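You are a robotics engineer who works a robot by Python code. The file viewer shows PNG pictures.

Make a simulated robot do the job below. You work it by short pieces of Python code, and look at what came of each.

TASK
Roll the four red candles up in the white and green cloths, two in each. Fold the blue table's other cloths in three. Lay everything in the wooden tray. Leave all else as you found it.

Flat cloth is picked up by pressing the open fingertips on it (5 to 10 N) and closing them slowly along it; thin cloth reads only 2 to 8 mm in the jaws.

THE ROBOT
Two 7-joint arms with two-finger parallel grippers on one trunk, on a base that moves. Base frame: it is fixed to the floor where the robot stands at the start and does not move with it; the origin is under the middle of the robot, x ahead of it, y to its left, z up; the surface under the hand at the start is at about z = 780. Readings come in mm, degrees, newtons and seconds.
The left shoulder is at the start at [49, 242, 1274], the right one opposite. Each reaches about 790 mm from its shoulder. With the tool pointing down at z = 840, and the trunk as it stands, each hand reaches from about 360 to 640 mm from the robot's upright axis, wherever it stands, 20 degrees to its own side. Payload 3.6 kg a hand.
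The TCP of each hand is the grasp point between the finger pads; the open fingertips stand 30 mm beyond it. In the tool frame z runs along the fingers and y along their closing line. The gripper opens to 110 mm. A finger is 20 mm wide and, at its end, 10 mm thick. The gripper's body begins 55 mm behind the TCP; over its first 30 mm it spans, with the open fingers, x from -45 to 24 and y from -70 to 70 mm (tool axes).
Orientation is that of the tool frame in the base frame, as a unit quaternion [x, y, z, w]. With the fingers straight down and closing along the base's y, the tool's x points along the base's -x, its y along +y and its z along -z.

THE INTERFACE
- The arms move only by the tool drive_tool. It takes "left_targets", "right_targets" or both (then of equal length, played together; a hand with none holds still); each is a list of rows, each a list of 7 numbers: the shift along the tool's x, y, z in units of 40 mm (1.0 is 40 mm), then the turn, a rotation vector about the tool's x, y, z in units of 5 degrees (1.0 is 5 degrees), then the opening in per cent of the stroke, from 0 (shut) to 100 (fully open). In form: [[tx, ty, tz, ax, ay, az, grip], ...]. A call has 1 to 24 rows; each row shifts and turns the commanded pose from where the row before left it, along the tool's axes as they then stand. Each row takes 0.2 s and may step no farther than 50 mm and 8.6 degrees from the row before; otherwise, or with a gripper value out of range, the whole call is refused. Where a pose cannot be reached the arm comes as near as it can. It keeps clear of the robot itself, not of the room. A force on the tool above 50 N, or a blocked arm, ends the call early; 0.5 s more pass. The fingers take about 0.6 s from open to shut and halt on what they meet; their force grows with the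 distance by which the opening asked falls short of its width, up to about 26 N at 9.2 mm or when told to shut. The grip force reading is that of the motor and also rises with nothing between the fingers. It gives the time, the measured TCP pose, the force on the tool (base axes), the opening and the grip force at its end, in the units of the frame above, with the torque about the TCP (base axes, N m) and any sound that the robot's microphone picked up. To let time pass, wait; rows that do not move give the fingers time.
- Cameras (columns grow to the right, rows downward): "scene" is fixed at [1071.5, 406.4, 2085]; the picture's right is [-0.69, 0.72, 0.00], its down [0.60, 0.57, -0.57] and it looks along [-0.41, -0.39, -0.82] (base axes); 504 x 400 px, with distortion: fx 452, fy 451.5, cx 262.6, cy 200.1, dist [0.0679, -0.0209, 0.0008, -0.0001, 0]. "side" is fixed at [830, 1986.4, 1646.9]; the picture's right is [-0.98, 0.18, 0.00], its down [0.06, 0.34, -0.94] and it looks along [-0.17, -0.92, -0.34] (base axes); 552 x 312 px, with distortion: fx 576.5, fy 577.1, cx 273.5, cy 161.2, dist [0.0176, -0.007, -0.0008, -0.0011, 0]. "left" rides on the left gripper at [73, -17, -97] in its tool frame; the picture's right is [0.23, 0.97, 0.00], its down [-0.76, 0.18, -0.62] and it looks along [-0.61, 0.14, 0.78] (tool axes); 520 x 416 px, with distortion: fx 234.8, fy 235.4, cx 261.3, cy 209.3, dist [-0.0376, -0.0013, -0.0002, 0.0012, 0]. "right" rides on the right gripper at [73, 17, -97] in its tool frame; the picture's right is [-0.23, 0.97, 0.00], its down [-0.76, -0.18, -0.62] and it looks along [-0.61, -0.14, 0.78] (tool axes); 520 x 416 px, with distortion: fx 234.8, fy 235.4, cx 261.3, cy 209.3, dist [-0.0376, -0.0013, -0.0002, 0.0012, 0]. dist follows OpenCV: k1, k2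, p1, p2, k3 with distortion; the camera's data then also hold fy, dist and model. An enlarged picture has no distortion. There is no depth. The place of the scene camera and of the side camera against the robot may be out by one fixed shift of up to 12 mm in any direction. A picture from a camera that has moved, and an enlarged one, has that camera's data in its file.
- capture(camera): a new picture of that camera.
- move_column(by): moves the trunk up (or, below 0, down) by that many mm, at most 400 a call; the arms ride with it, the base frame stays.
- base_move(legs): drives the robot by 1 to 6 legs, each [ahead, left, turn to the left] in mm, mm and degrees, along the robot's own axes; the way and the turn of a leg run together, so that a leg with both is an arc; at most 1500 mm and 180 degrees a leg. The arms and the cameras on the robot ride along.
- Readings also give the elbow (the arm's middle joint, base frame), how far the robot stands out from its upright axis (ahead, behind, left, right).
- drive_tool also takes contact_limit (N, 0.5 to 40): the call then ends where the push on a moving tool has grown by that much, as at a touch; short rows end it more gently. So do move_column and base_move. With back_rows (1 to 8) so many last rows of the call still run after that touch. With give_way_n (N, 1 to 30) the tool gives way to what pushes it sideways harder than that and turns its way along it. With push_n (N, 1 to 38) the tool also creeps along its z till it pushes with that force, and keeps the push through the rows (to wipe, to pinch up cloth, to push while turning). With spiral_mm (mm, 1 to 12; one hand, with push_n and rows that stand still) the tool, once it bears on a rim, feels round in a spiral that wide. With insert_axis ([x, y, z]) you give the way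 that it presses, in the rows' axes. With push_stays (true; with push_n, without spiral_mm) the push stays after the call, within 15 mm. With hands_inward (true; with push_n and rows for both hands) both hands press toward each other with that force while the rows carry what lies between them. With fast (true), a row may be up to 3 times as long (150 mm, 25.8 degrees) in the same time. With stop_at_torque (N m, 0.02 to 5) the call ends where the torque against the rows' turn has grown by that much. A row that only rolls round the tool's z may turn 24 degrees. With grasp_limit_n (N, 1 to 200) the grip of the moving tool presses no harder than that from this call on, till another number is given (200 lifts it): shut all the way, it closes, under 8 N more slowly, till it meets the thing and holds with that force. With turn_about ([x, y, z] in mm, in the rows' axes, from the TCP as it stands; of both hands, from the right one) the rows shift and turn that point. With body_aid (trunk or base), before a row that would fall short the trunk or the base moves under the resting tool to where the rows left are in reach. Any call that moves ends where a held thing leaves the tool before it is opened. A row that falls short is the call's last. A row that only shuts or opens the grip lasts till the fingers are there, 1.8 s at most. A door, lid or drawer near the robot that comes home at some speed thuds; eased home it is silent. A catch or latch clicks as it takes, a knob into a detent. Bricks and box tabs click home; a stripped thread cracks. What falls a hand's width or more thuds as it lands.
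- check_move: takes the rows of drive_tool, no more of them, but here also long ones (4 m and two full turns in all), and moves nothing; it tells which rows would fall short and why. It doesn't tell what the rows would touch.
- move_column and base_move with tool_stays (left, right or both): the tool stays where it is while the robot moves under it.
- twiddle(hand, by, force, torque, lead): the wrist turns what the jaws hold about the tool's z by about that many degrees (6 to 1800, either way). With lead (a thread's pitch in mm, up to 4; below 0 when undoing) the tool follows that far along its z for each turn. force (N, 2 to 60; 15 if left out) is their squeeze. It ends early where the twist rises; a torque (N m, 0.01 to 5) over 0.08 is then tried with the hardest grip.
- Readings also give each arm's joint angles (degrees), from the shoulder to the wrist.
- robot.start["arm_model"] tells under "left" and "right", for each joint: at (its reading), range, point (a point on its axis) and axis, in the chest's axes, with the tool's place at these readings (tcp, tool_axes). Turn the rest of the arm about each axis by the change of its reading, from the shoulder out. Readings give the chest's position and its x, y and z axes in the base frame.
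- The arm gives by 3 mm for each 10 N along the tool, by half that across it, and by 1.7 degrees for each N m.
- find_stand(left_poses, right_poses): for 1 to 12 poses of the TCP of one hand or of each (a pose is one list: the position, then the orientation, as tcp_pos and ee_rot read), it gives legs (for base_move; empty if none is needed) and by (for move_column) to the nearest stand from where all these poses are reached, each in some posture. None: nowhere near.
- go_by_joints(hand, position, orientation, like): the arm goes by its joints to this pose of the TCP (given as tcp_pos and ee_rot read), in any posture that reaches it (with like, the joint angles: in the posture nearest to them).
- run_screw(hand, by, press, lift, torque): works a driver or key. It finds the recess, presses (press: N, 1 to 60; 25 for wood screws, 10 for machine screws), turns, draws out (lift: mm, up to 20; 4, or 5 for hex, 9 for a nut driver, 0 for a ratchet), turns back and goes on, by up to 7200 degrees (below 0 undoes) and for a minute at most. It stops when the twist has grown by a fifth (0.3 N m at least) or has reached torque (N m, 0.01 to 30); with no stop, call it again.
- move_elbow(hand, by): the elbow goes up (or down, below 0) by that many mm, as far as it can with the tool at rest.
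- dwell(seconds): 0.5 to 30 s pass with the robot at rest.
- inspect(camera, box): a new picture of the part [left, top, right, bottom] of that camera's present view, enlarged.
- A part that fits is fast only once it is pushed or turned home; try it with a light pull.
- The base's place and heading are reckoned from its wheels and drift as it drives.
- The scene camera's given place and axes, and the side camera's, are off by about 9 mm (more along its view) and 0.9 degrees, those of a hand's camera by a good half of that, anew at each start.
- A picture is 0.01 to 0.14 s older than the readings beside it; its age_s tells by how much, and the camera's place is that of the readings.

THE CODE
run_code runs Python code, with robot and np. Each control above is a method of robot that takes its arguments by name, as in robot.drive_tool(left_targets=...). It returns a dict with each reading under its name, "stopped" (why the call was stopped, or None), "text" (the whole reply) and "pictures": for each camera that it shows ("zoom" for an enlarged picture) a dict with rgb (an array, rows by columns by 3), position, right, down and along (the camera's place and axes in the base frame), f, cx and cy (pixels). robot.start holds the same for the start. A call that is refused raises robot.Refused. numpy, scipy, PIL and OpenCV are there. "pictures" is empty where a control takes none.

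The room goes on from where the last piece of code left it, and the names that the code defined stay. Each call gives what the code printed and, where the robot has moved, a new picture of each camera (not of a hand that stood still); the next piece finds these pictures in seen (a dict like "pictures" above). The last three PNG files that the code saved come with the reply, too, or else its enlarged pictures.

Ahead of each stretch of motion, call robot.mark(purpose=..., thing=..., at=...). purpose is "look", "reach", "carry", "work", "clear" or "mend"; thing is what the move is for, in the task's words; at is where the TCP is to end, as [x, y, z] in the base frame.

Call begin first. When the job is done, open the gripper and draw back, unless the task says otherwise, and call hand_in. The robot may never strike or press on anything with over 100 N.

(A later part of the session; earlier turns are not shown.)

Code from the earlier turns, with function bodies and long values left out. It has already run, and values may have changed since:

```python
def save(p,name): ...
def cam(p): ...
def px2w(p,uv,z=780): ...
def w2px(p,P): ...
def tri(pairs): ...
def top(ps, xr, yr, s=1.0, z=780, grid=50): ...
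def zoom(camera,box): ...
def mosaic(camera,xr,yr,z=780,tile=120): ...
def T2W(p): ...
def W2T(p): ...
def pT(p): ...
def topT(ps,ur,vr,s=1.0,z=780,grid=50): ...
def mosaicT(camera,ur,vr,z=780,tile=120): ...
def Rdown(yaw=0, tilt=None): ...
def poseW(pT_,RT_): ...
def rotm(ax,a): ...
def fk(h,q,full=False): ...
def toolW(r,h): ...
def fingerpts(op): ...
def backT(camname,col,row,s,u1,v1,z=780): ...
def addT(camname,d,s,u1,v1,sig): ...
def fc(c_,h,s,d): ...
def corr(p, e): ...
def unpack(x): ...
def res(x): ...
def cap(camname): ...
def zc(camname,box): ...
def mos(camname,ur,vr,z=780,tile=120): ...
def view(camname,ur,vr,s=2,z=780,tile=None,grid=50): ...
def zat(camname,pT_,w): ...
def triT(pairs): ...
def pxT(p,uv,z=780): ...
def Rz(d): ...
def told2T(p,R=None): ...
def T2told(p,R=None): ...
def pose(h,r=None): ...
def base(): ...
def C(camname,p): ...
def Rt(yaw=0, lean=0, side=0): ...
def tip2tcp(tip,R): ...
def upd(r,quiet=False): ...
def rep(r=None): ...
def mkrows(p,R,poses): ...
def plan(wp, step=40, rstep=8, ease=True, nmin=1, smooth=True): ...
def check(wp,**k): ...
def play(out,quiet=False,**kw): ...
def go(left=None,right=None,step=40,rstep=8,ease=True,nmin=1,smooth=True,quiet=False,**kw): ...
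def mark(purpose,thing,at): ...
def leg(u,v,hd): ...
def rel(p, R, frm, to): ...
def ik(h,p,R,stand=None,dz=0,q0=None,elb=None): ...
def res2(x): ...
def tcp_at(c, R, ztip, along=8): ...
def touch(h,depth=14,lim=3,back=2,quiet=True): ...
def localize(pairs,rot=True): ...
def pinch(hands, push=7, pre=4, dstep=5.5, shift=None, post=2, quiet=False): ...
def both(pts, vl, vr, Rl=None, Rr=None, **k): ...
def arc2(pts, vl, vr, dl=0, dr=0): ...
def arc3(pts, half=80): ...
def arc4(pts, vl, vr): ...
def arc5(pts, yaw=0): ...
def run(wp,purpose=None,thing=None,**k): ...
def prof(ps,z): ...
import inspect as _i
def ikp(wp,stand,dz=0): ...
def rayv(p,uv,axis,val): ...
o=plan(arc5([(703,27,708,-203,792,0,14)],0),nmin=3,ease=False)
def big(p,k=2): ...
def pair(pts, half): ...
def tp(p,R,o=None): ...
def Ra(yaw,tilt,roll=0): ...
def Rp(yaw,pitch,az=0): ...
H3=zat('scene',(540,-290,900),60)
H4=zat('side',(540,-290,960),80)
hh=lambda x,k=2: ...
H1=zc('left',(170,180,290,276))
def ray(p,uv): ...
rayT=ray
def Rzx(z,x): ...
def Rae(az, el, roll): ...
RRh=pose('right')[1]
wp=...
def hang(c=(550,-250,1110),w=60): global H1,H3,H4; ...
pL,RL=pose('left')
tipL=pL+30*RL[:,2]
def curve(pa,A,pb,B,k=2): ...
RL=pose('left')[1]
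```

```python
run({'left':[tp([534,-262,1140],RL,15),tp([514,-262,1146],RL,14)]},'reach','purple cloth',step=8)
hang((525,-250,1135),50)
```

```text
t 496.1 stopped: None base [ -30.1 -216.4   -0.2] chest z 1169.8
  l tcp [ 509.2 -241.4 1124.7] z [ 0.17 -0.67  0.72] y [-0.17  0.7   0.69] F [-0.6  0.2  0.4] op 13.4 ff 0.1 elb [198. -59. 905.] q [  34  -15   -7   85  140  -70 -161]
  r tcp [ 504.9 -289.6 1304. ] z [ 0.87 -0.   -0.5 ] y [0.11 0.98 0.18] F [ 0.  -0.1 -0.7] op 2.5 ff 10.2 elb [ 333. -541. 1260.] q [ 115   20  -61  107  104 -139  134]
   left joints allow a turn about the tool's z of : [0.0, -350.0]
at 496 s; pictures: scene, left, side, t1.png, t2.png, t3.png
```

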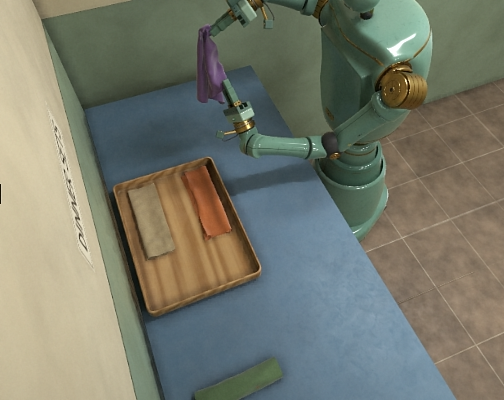

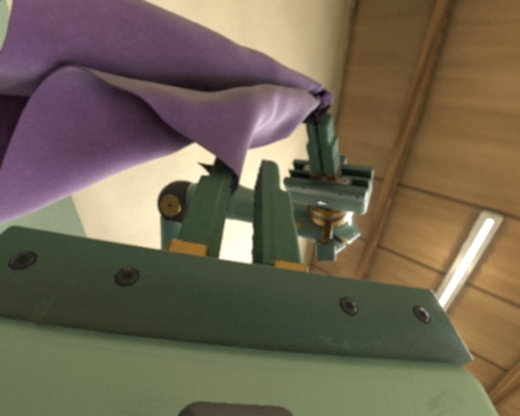

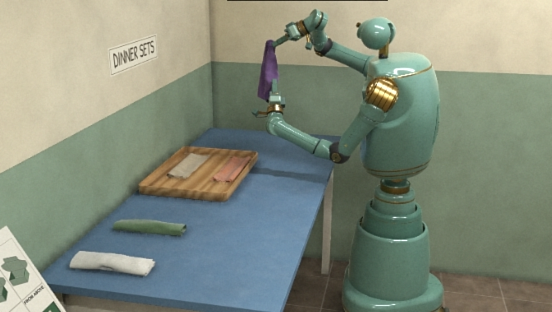

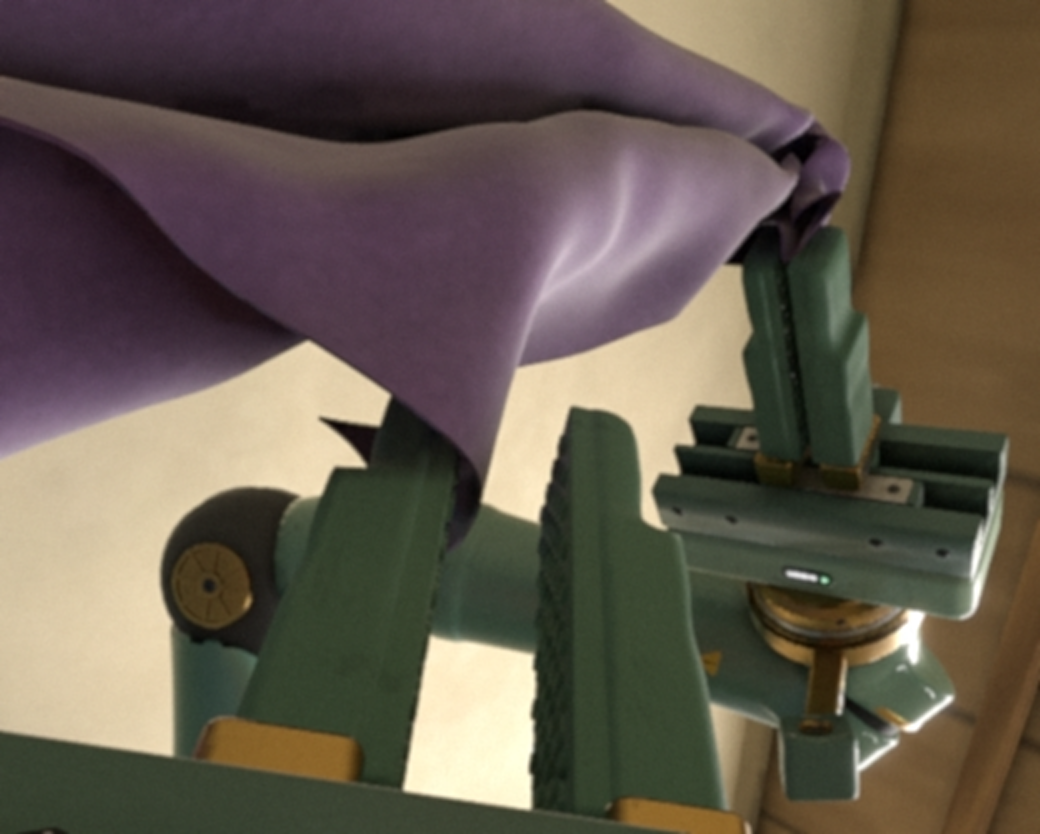

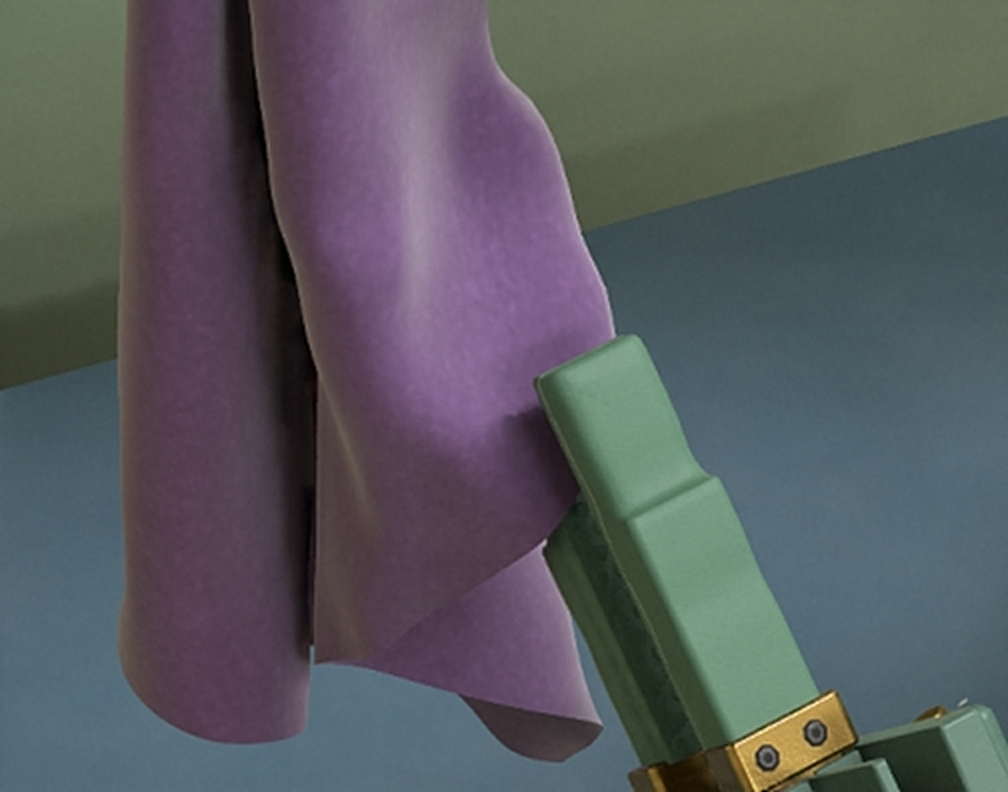

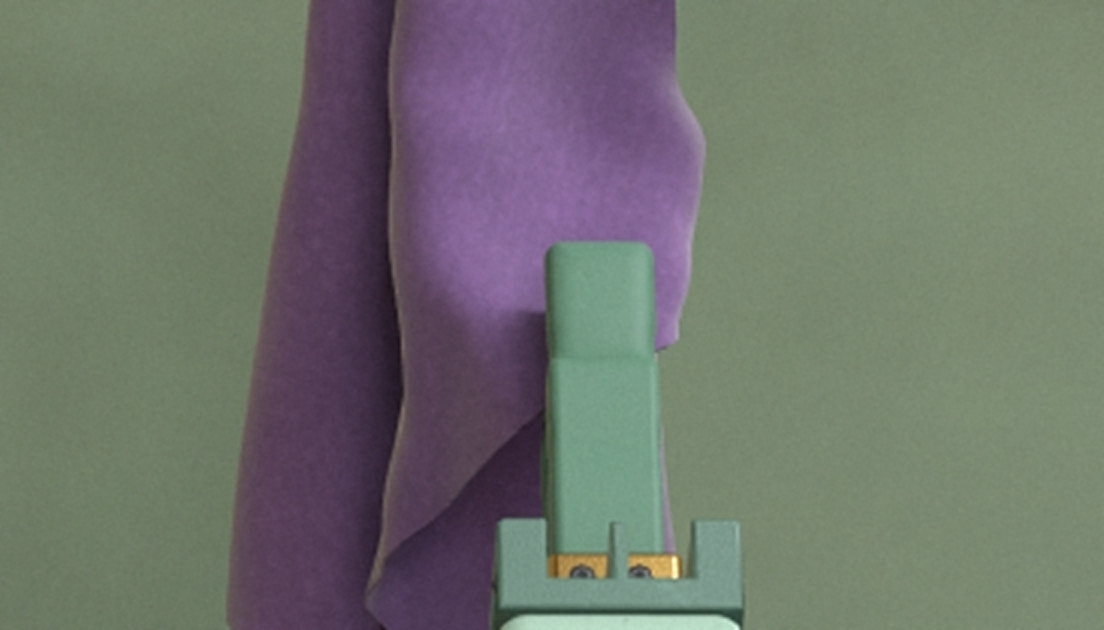

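```python
mark('work','purple cloth',pose('left')[0])
go(left=[(None,None,0)],nmin=1,ease=False)
hang((525,-250,1135),50)
fin={'left':tp([520,-130,1060],Rt(-90,40)),'right':tp([520,-290,1060],Rt(90,0,30))}
wp={'left':[tp([505,-225,1150],Rae(-74,15,55)),tp([510,-170,1120],Rae(-72,-18,22)),tp([520,-130,1075],Rae(-72,-45,0))],
    'right':[tp([530,-292,1240],Rp(18,56,4)),tp([526,-294,1160],Rp(55,46,8)),tp([520,-295,1075],Rp(90,34,10))]}
ikp(wp,None);r=check(wp)
```

```text
t 497.2 stopped: None base [ -30.1 -216.4   -0.2] chest z 1169.8
  l tcp [ 509.4 -241.9 1124.5] z [ 0.17 -0.67  0.72] y [-0.17  0.7   0.69] F [-0.5 -0.   0.2] op 1.8 ff 26.3 elb [198. -59. 906.] q [  34  -15   -7   85  140  -70 -161]
  r tcp [ 504.9 -289.8 1304.1] z [ 0.87 -0.   -0.5 ] y [0.11 0.98 0.18] F [ 0.1 -0.2 -0.8] op 2.5 ff 10.5 elb [ 333. -541. 1260.] q [ 115   20  -61  107  104 -139  134]
   left_mean force : [-0.42, 0.33, 0.35]
   right_mean force : [-0.02, -0.15, -0.73]
   left joints allow a turn about the tool's z of : [0.0, -350.0]
l [ 497. -197. 1142.] [ 41.   9. -16. 106. 109. -59. -85.] 0.0 [233.  65. 917.]
l [ 501. -143. 1129.] [ 59.  32. -29. 109. 109. -74. -22.] 0.0 [ 273.  181. 1012.]
l [ 513. -110. 1096.] [ 77.  37. -46. 100. 118. -94.  11.] 0.0 [ 297.  198. 1087.]
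r [ 505. -294. 1257.] [ 104.   21.  -57.  110.  100. -137.  102.] 0.0 [ 343. -549. 1208.]
r [ 505. -297. 1181.] [  93.   22.  -54.  113.  102. -138.   66.] 0.0 [ 343. -555. 1151.]
r [ 503. -298. 1100.] [  82.   21.  -52.  111.  105. -141.   31.] 0.0 [ 337. -548. 1095.]
18 rows: every row is in reach
at 497 s; pictures: scene, left, side, t1.png, t2.png, t3.png
```

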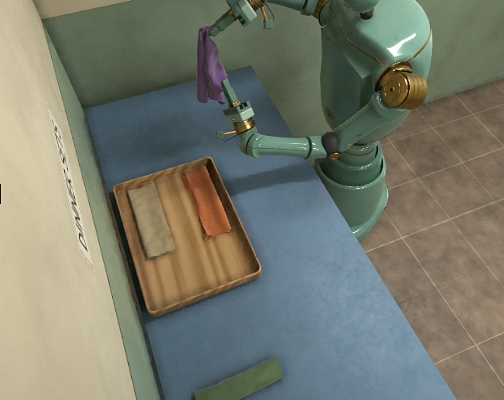

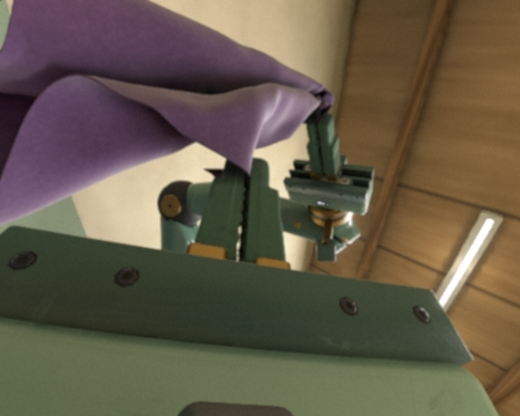

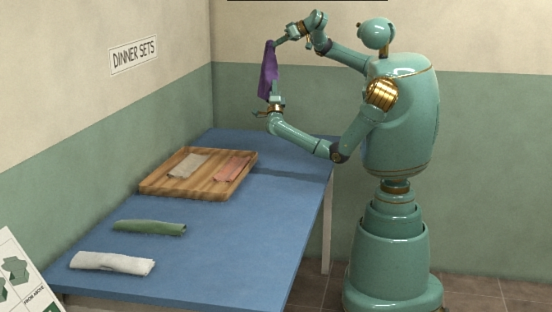

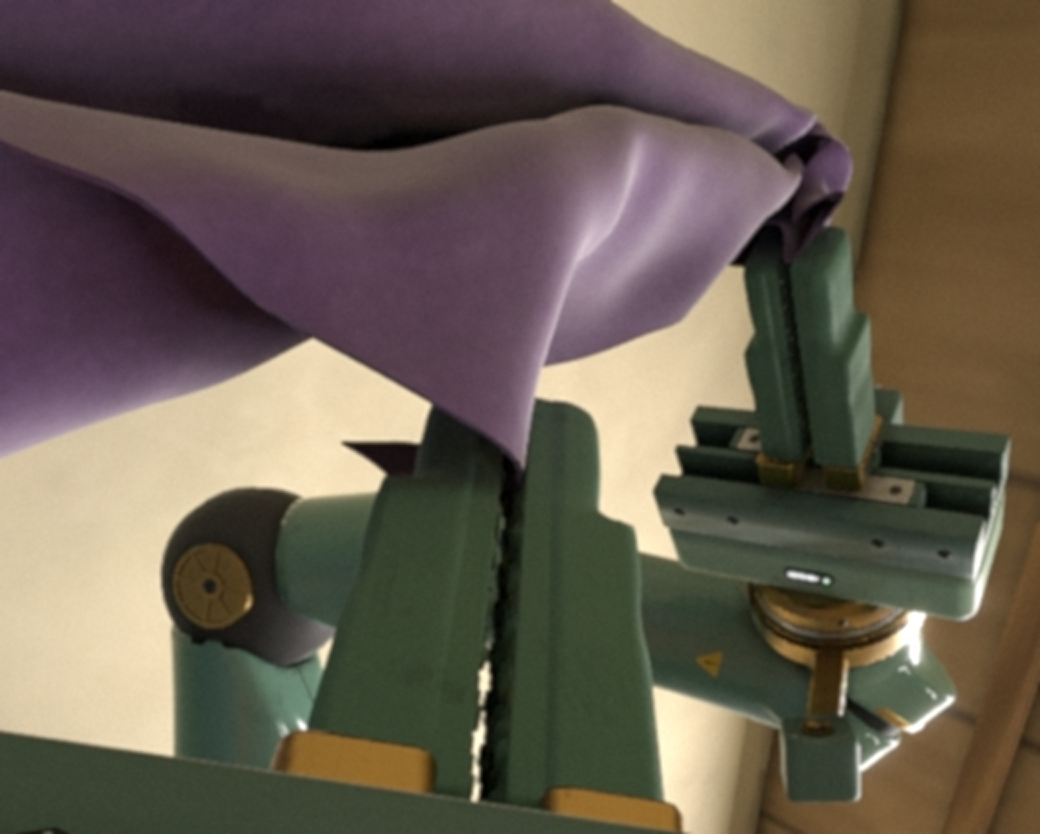

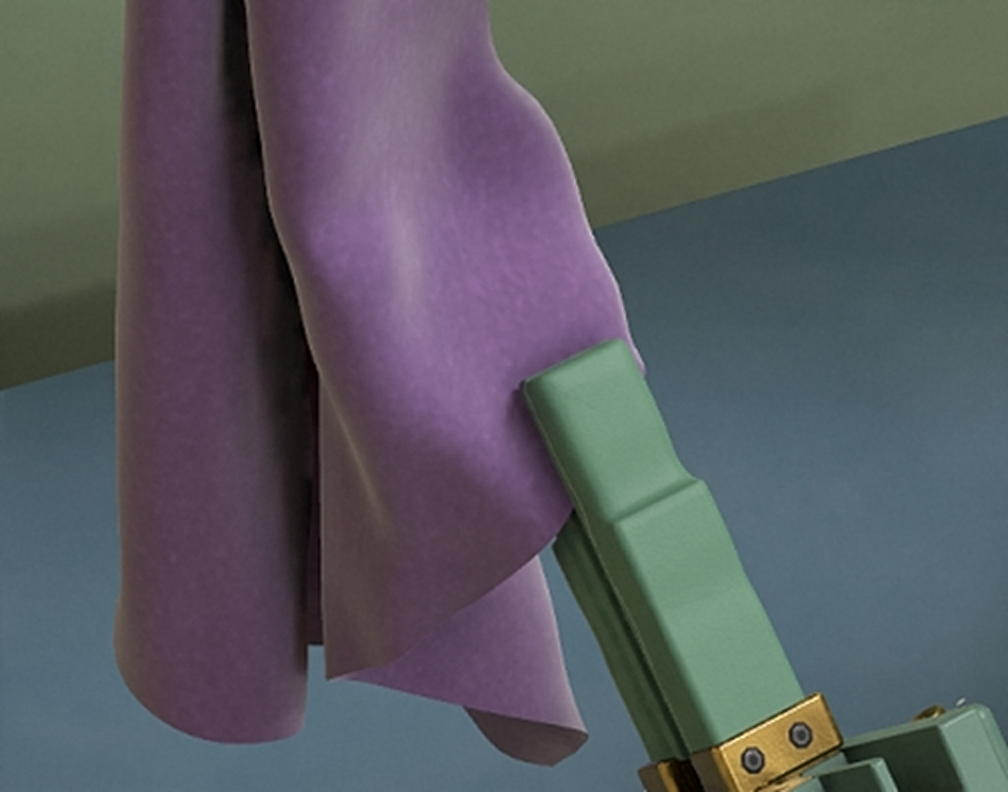

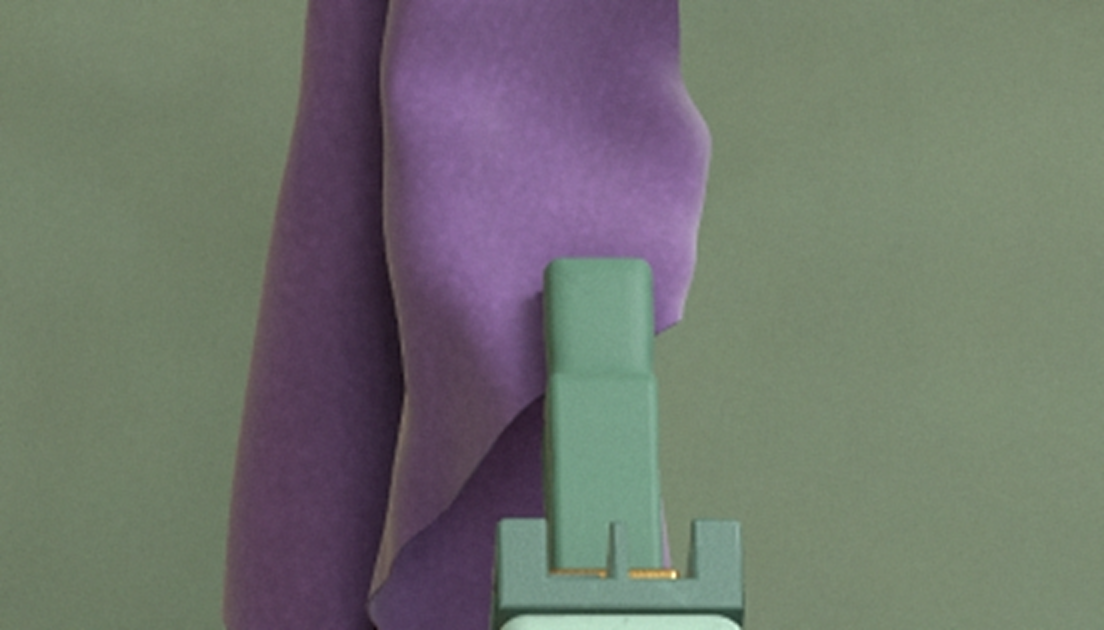

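```python
wp={'left':[tp([508,-222,1150],Rae(-76,18,58)),tp([514,-168,1125],Rae(-76,-12,24)),tp([520,-140,1085],Rae(-76,-35,0))],
    'right':[tp([530,-292,1245],Rp(22,57,4)),tp([526,-294,1165],Rp(62,50,10)),tp([520,-298,1085],Rp(100,42,20))]}
run(wp,'work','purple cloth',step=24,rstep=7)
def hang2(c,w=120):
    global H3,H4
    H3=zat('scene',c,w*1.1);H4=zat('side',c,w);save(big(H3),'t2.png');save(big(H4),'t3.png')
hang2((520,-220,960))
```

```text
t 501.7 stopped: None base [ -30.1 -216.4   -0.2] chest z 1169.7
  l tcp [ 513.9 -115.5 1102. ] z [ 0.2  -0.79 -0.57] y [0.97 0.24 0.  ] F [-0.2  0.4  0.2] op 1.8 ff 26.1 elb [ 277.  230. 1101.] q [ 79  45 -55 102 123 -73  -7]
  r tcp [ 500.6 -304.1 1108. ] z [ 0.63  0.23 -0.75] y [-0.75 -0.09 -0.66] F [ 0.2  0.3 -0.4] op 2.2 ff 9.9 elb [ 323. -559. 1061.] q [  74   23  -43  119   97 -136   16]
   left joints allow a turn about the tool's z of : [180.0, -220.0]
   right joints allow a turn about the tool's z of : [160.0, -190.0]
at 502 s; pictures: scene, right, left, side, t2.png, t3.png
```

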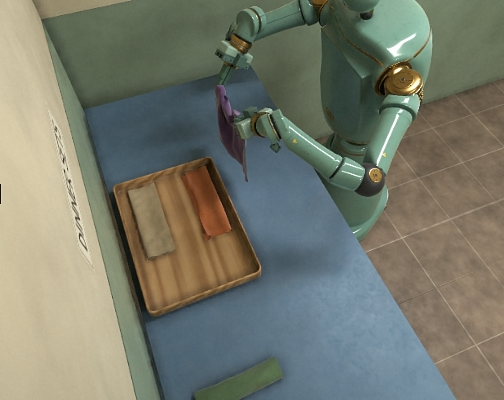

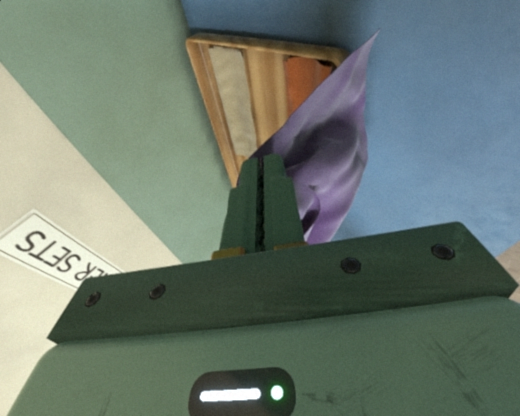

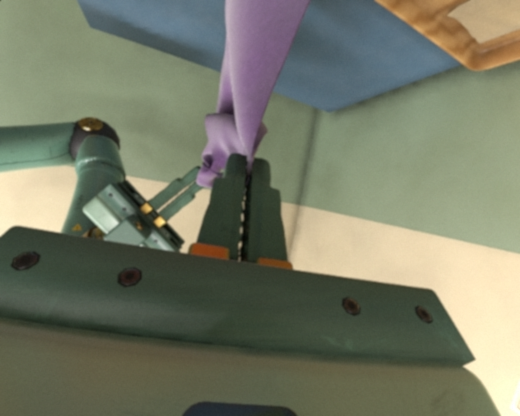

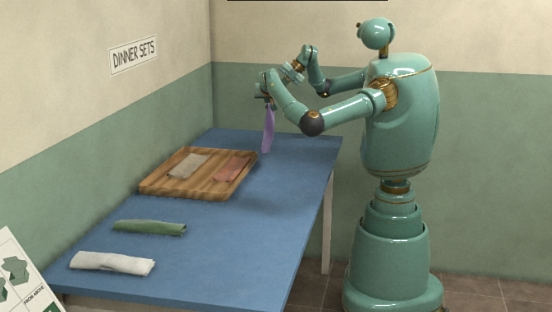

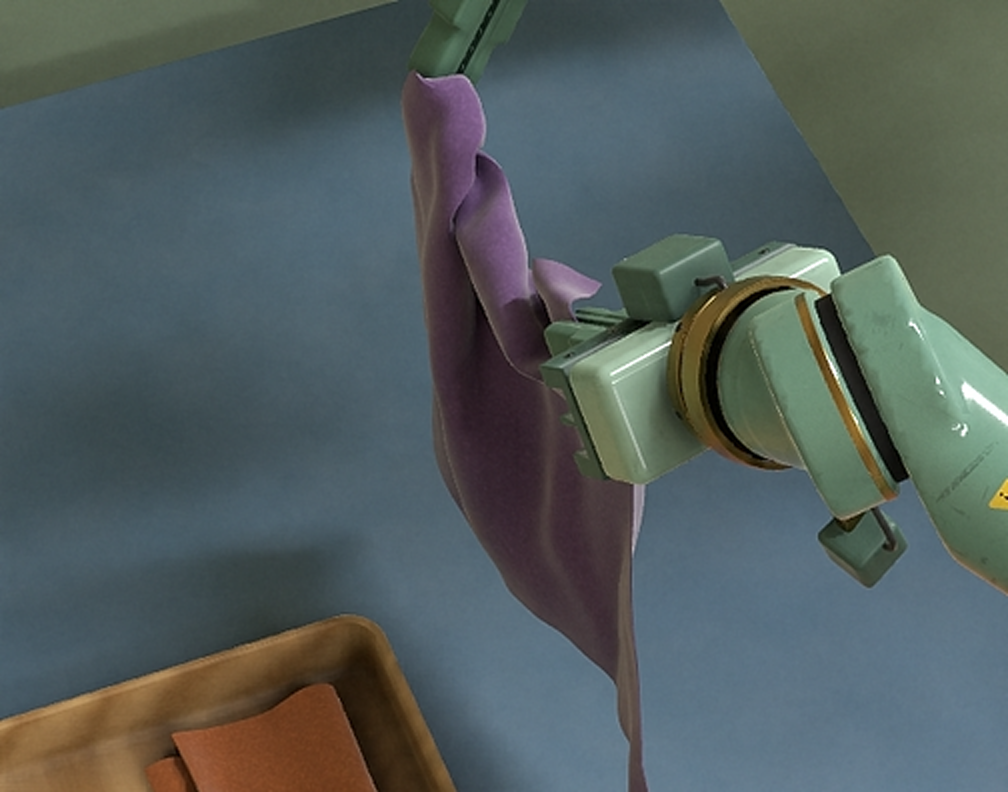

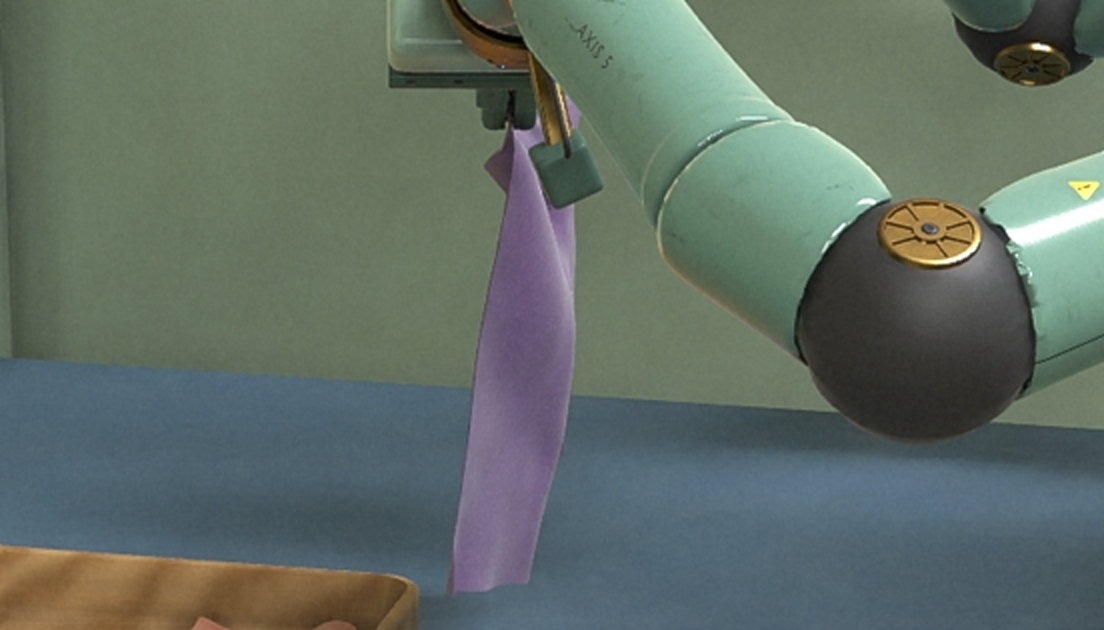

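```python
RL=pose('left')[1];RRh=pose('right')[1]
mark('work','purple cloth',(500,-326,1108))
r=go(left=[tp([520,-118,1085],RL)],right=[tp([520,-320,1085],RRh)],step=6,contact_limit=2.5)
hang2((520,-220,1000),110)
save(np.hstack([big(zc('right',(230,10,400,260)),1.5),big(zc('left',(160,0,330,200)),1.5)]),'t1.png')
```

```text
t 503.7 stopped: None base [ -30.1 -216.4   -0.2] chest z 1170.4
  l tcp [ 513.9  -94.9 1102.1] z [ 0.2  -0.8  -0.57] y [0.97 0.24 0.  ] F [-0.3 -0.5  0.3] op 1.8 ff 25.7 elb [ 266.  241. 1101.] q [ 78  48 -54 101 126 -75 -10]
  r tcp [ 501.4 -327.2 1107.6] z [ 0.63  0.23 -0.75] y [-0.75 -0.09 -0.66] F [ 0.3  0.9 -0.3] op 2.2 ff 9.7 elb [ 314. -574. 1055.] q [  72   25  -40  121   98 -136   13]
   left joints allow a turn about the tool's z of : [180.0, -220.0]
   right joints allow a turn about the tool's z of : [160.0, -190.0]
at 505 s; pictures: scene, right, left, side, t2.png, t3.png, t1.png
```

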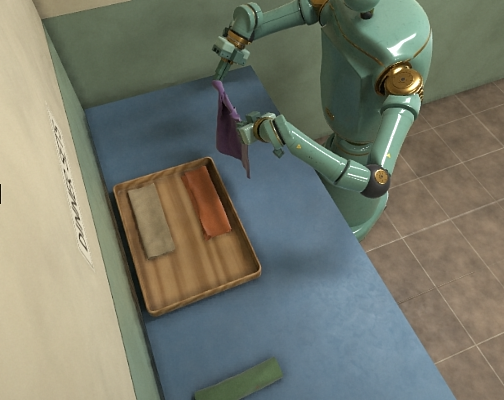

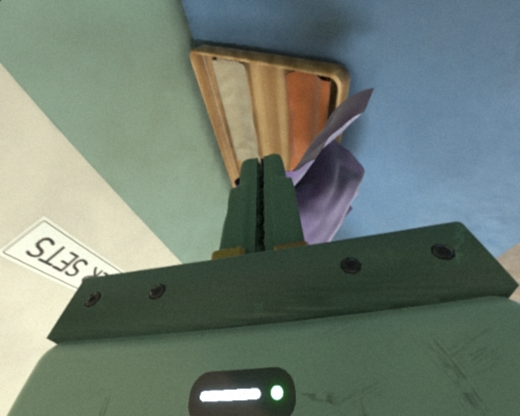

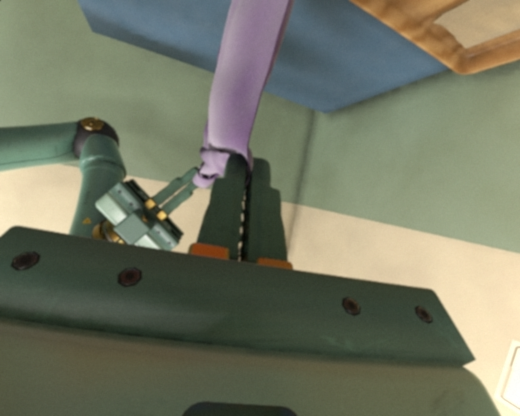

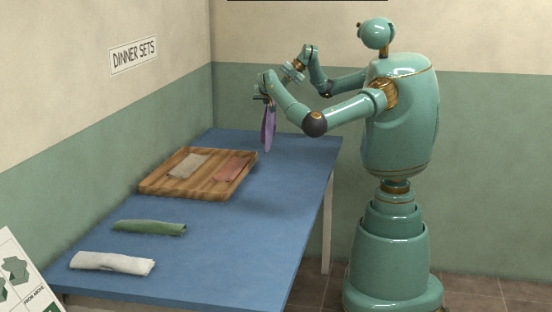

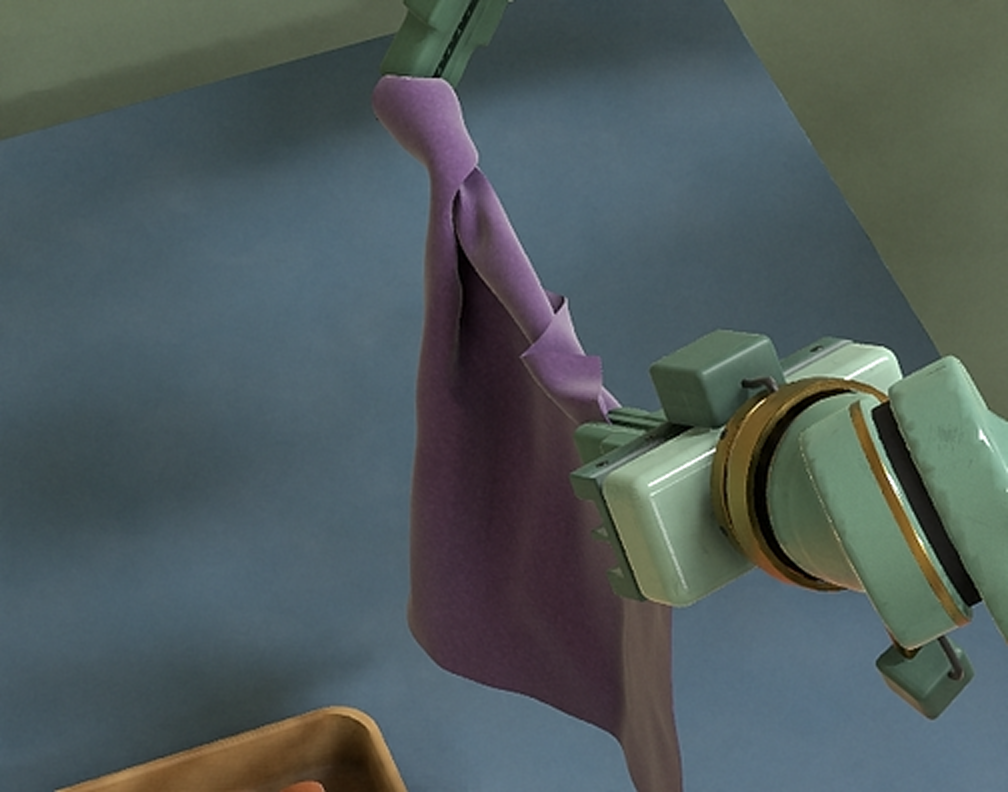

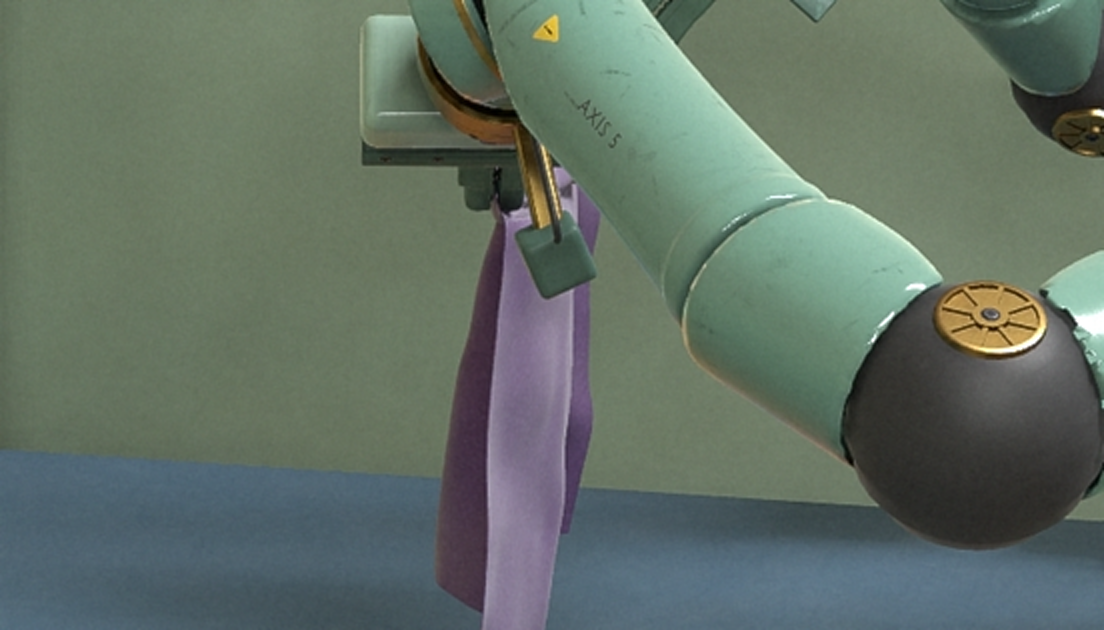

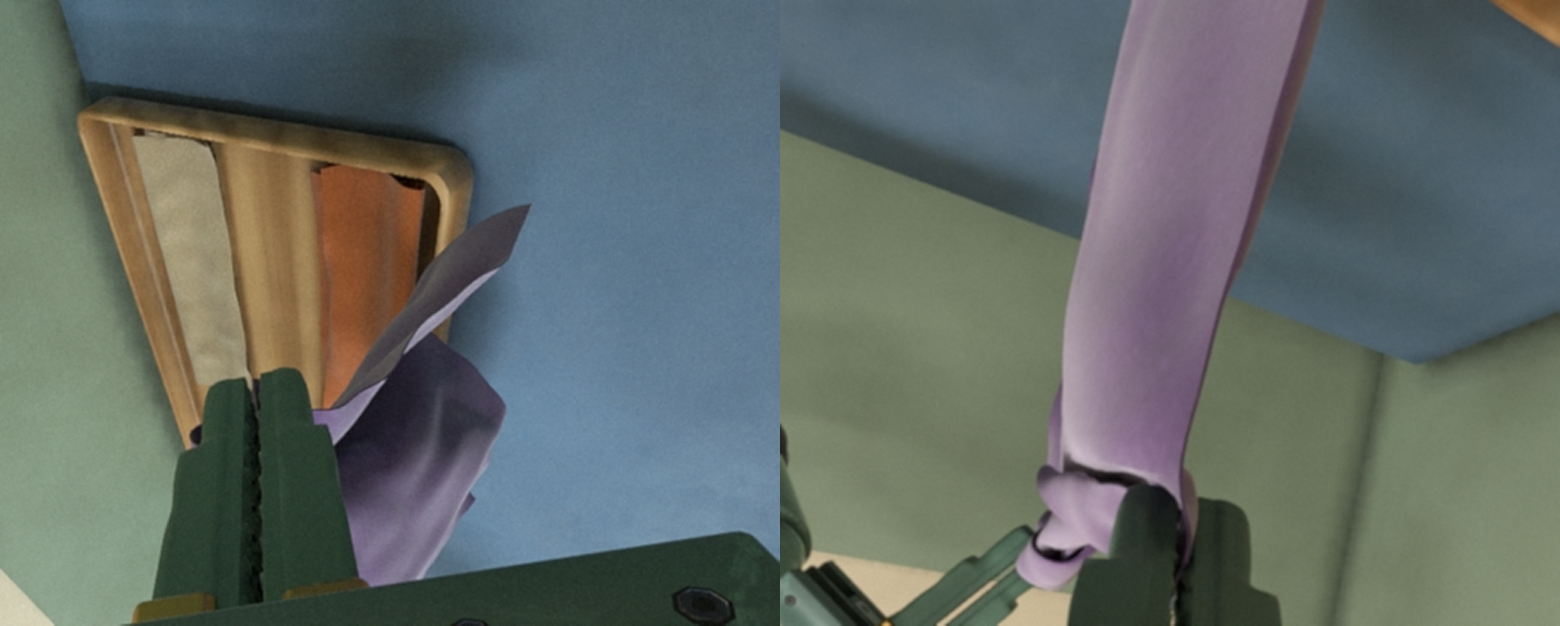

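```python
wp={'left':[tp([548,-132,1030],Rae(-80,-36,0))],'right':[tp([548,-304,1030],Rp(98,34,20))]}
run(wp,'work','purple cloth',step=16)
robot.dwell(seconds=0.8)
hang2((548,-220,910),110)
save(np.hstack([big(zc('right',(230,10,400,260)),1.5),big(zc('left',(160,0,330,200)),1.5)]),'t1.png')
```

```text
t 506.1 stopped: None base [ -30.1 -216.4   -0.2] chest z 1170.2
  l tcp [ 543.8 -107.9 1047.8] z [ 0.14 -0.8  -0.59] y [ 0.98  0.18 -0.  ] F [-0.2  0.6  0.2] op 1.8 ff 26.0 elb [ 284.  211. 1076.] q [ 74  41 -55  90 126 -76 -20]
  r tcp [ 532.4 -309.  1054.7] z [ 0.53  0.19 -0.83] y [-0.83 -0.08 -0.55] F [ 0.1  0.2 -0.4] op 2.2 ff 9.9 elb [ 315. -544. 1033.] q [  69   20  -42  109   91 -133    7]
   left joints allow a turn about the tool's z of : [170.0, -220.0]
   right joints allow a turn about the tool's z of : [160.0, -180.0]
at 507 s; pictures: scene, right, left, side, t2.png, t3.png, t1.png
```

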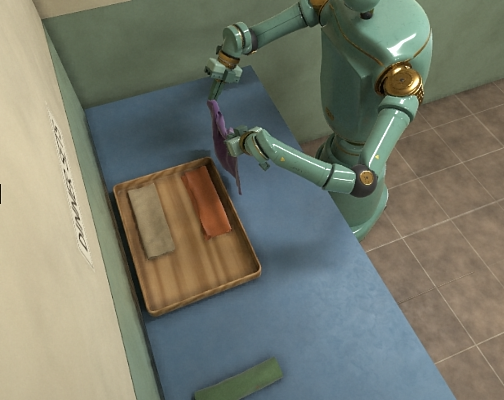

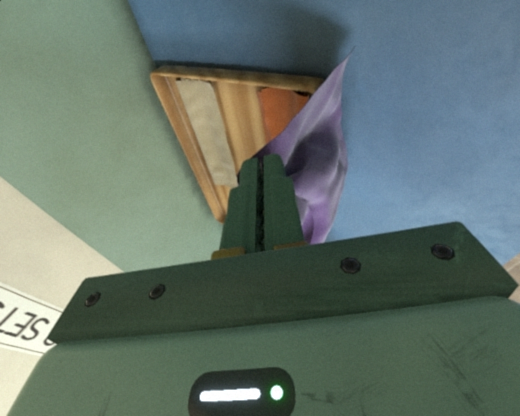

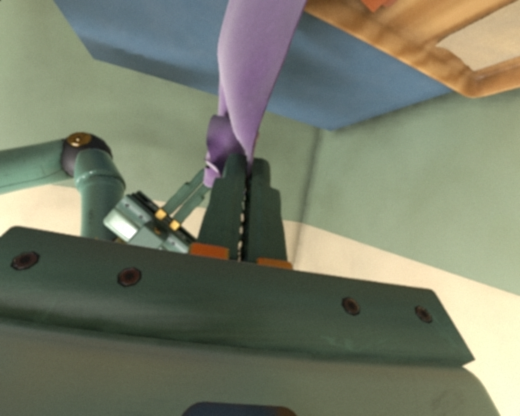

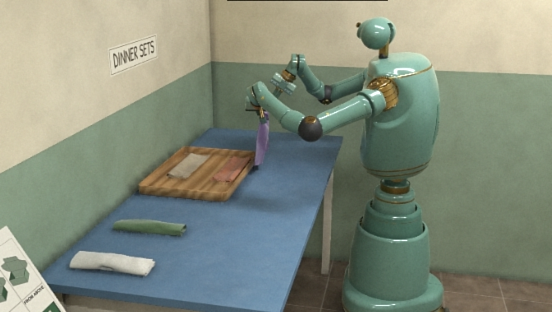

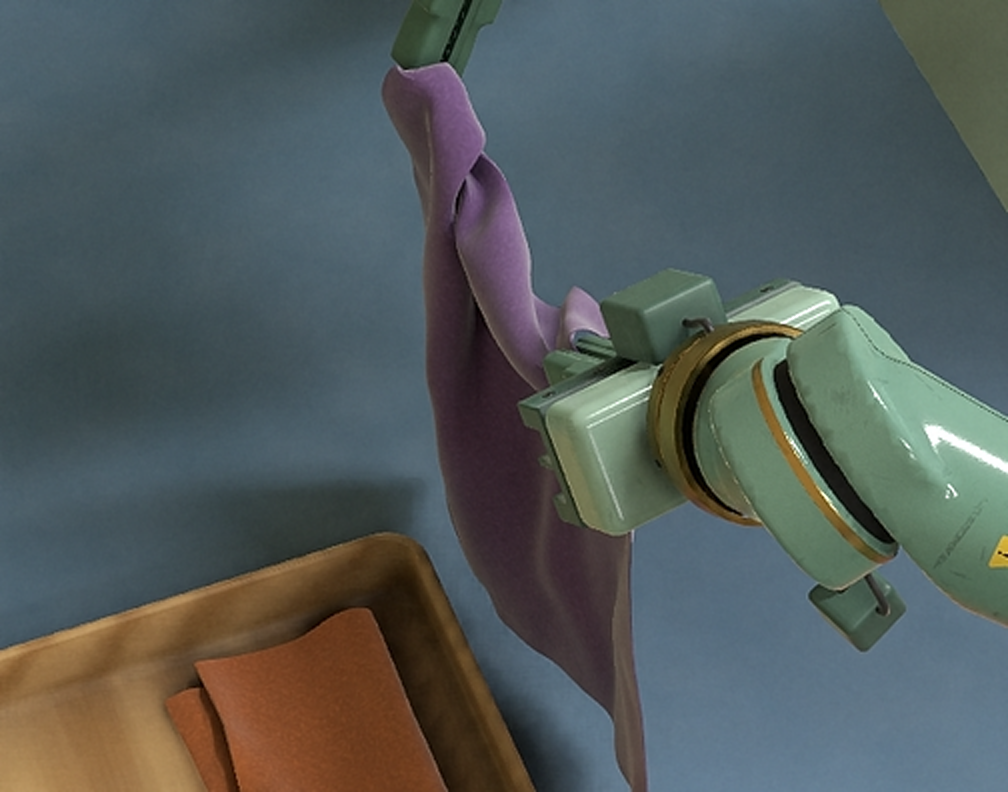

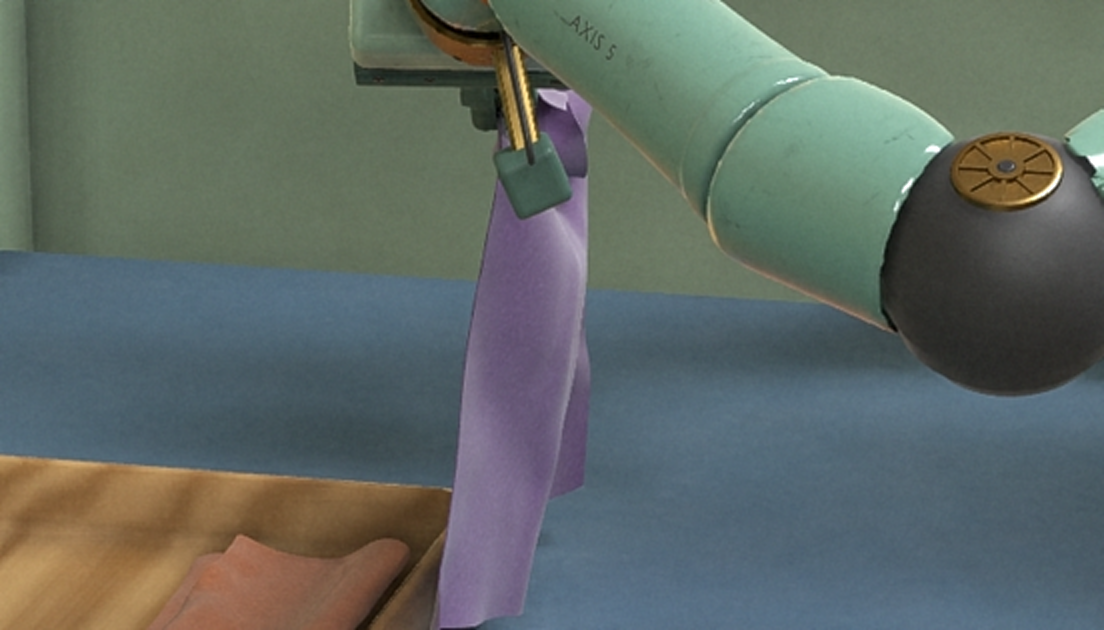

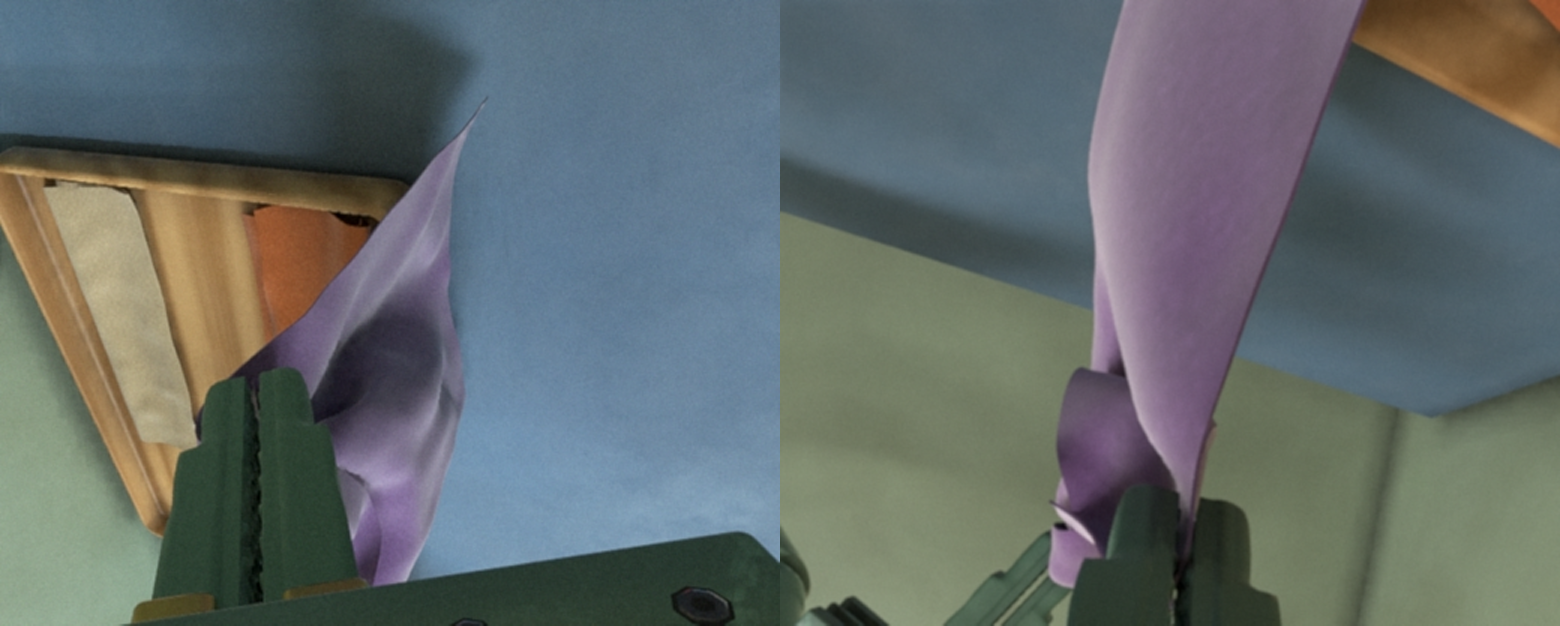

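```python
wp={'left':[tp([532,-132,1006],Rae(-80,-37,3)),tp([492,-132,985],Rae(-81,-40,10)),tp([410,-132,905],Rae(-83,-45,28)),tp([312,-130,808],Rae(-86,-50,45))],
    'right':[tp([532,-304,1006],Rp(97,31,20)),tp([492,-304,985],Rp(96,26,20)),tp([410,-305,905],Rp(94,14,20)),tp([312,-307,798],Rp(90,0,20))]}
run(wp,'work','purple cloth',step=16,rstep=5)
save(big(zat('side',(420,-220,800),100)),'t1.png');save(view('scene',(250,600),(-400,-40),2.6,782,grid=20),'t2.png')
```

```text
t 512.2 stopped: None base [ -30.1 -216.4   -0.2] chest z 1170.0
  l tcp [ 309.9 -108.9  831. ] z [ 0.05 -0.64 -0.76] y [ 0.74 -0.49  0.46] F [0.  0.4 0.2] op 1.8 ff 25.6 elb [ 155.  270. 1001.] q [ 38  56 -63 128  82 -59 -57]
  r tcp [ 311.  -308.6  828.4] z [-0. -0. -1.] y [-1. -0.  0.] F [ 0.2  0.3 -0.2] op 2.2 ff 9.7 elb [ 241. -584.  958.] q [  50   29  -70  125  102 -136   43]
   left joints allow a turn about the tool's z of : [110.0, -230.0]
   right joints allow a turn about the tool's z of : [130.0, -220.0]
at 512 s; pictures: scene, right, left, side, t1.png, t2.png
```

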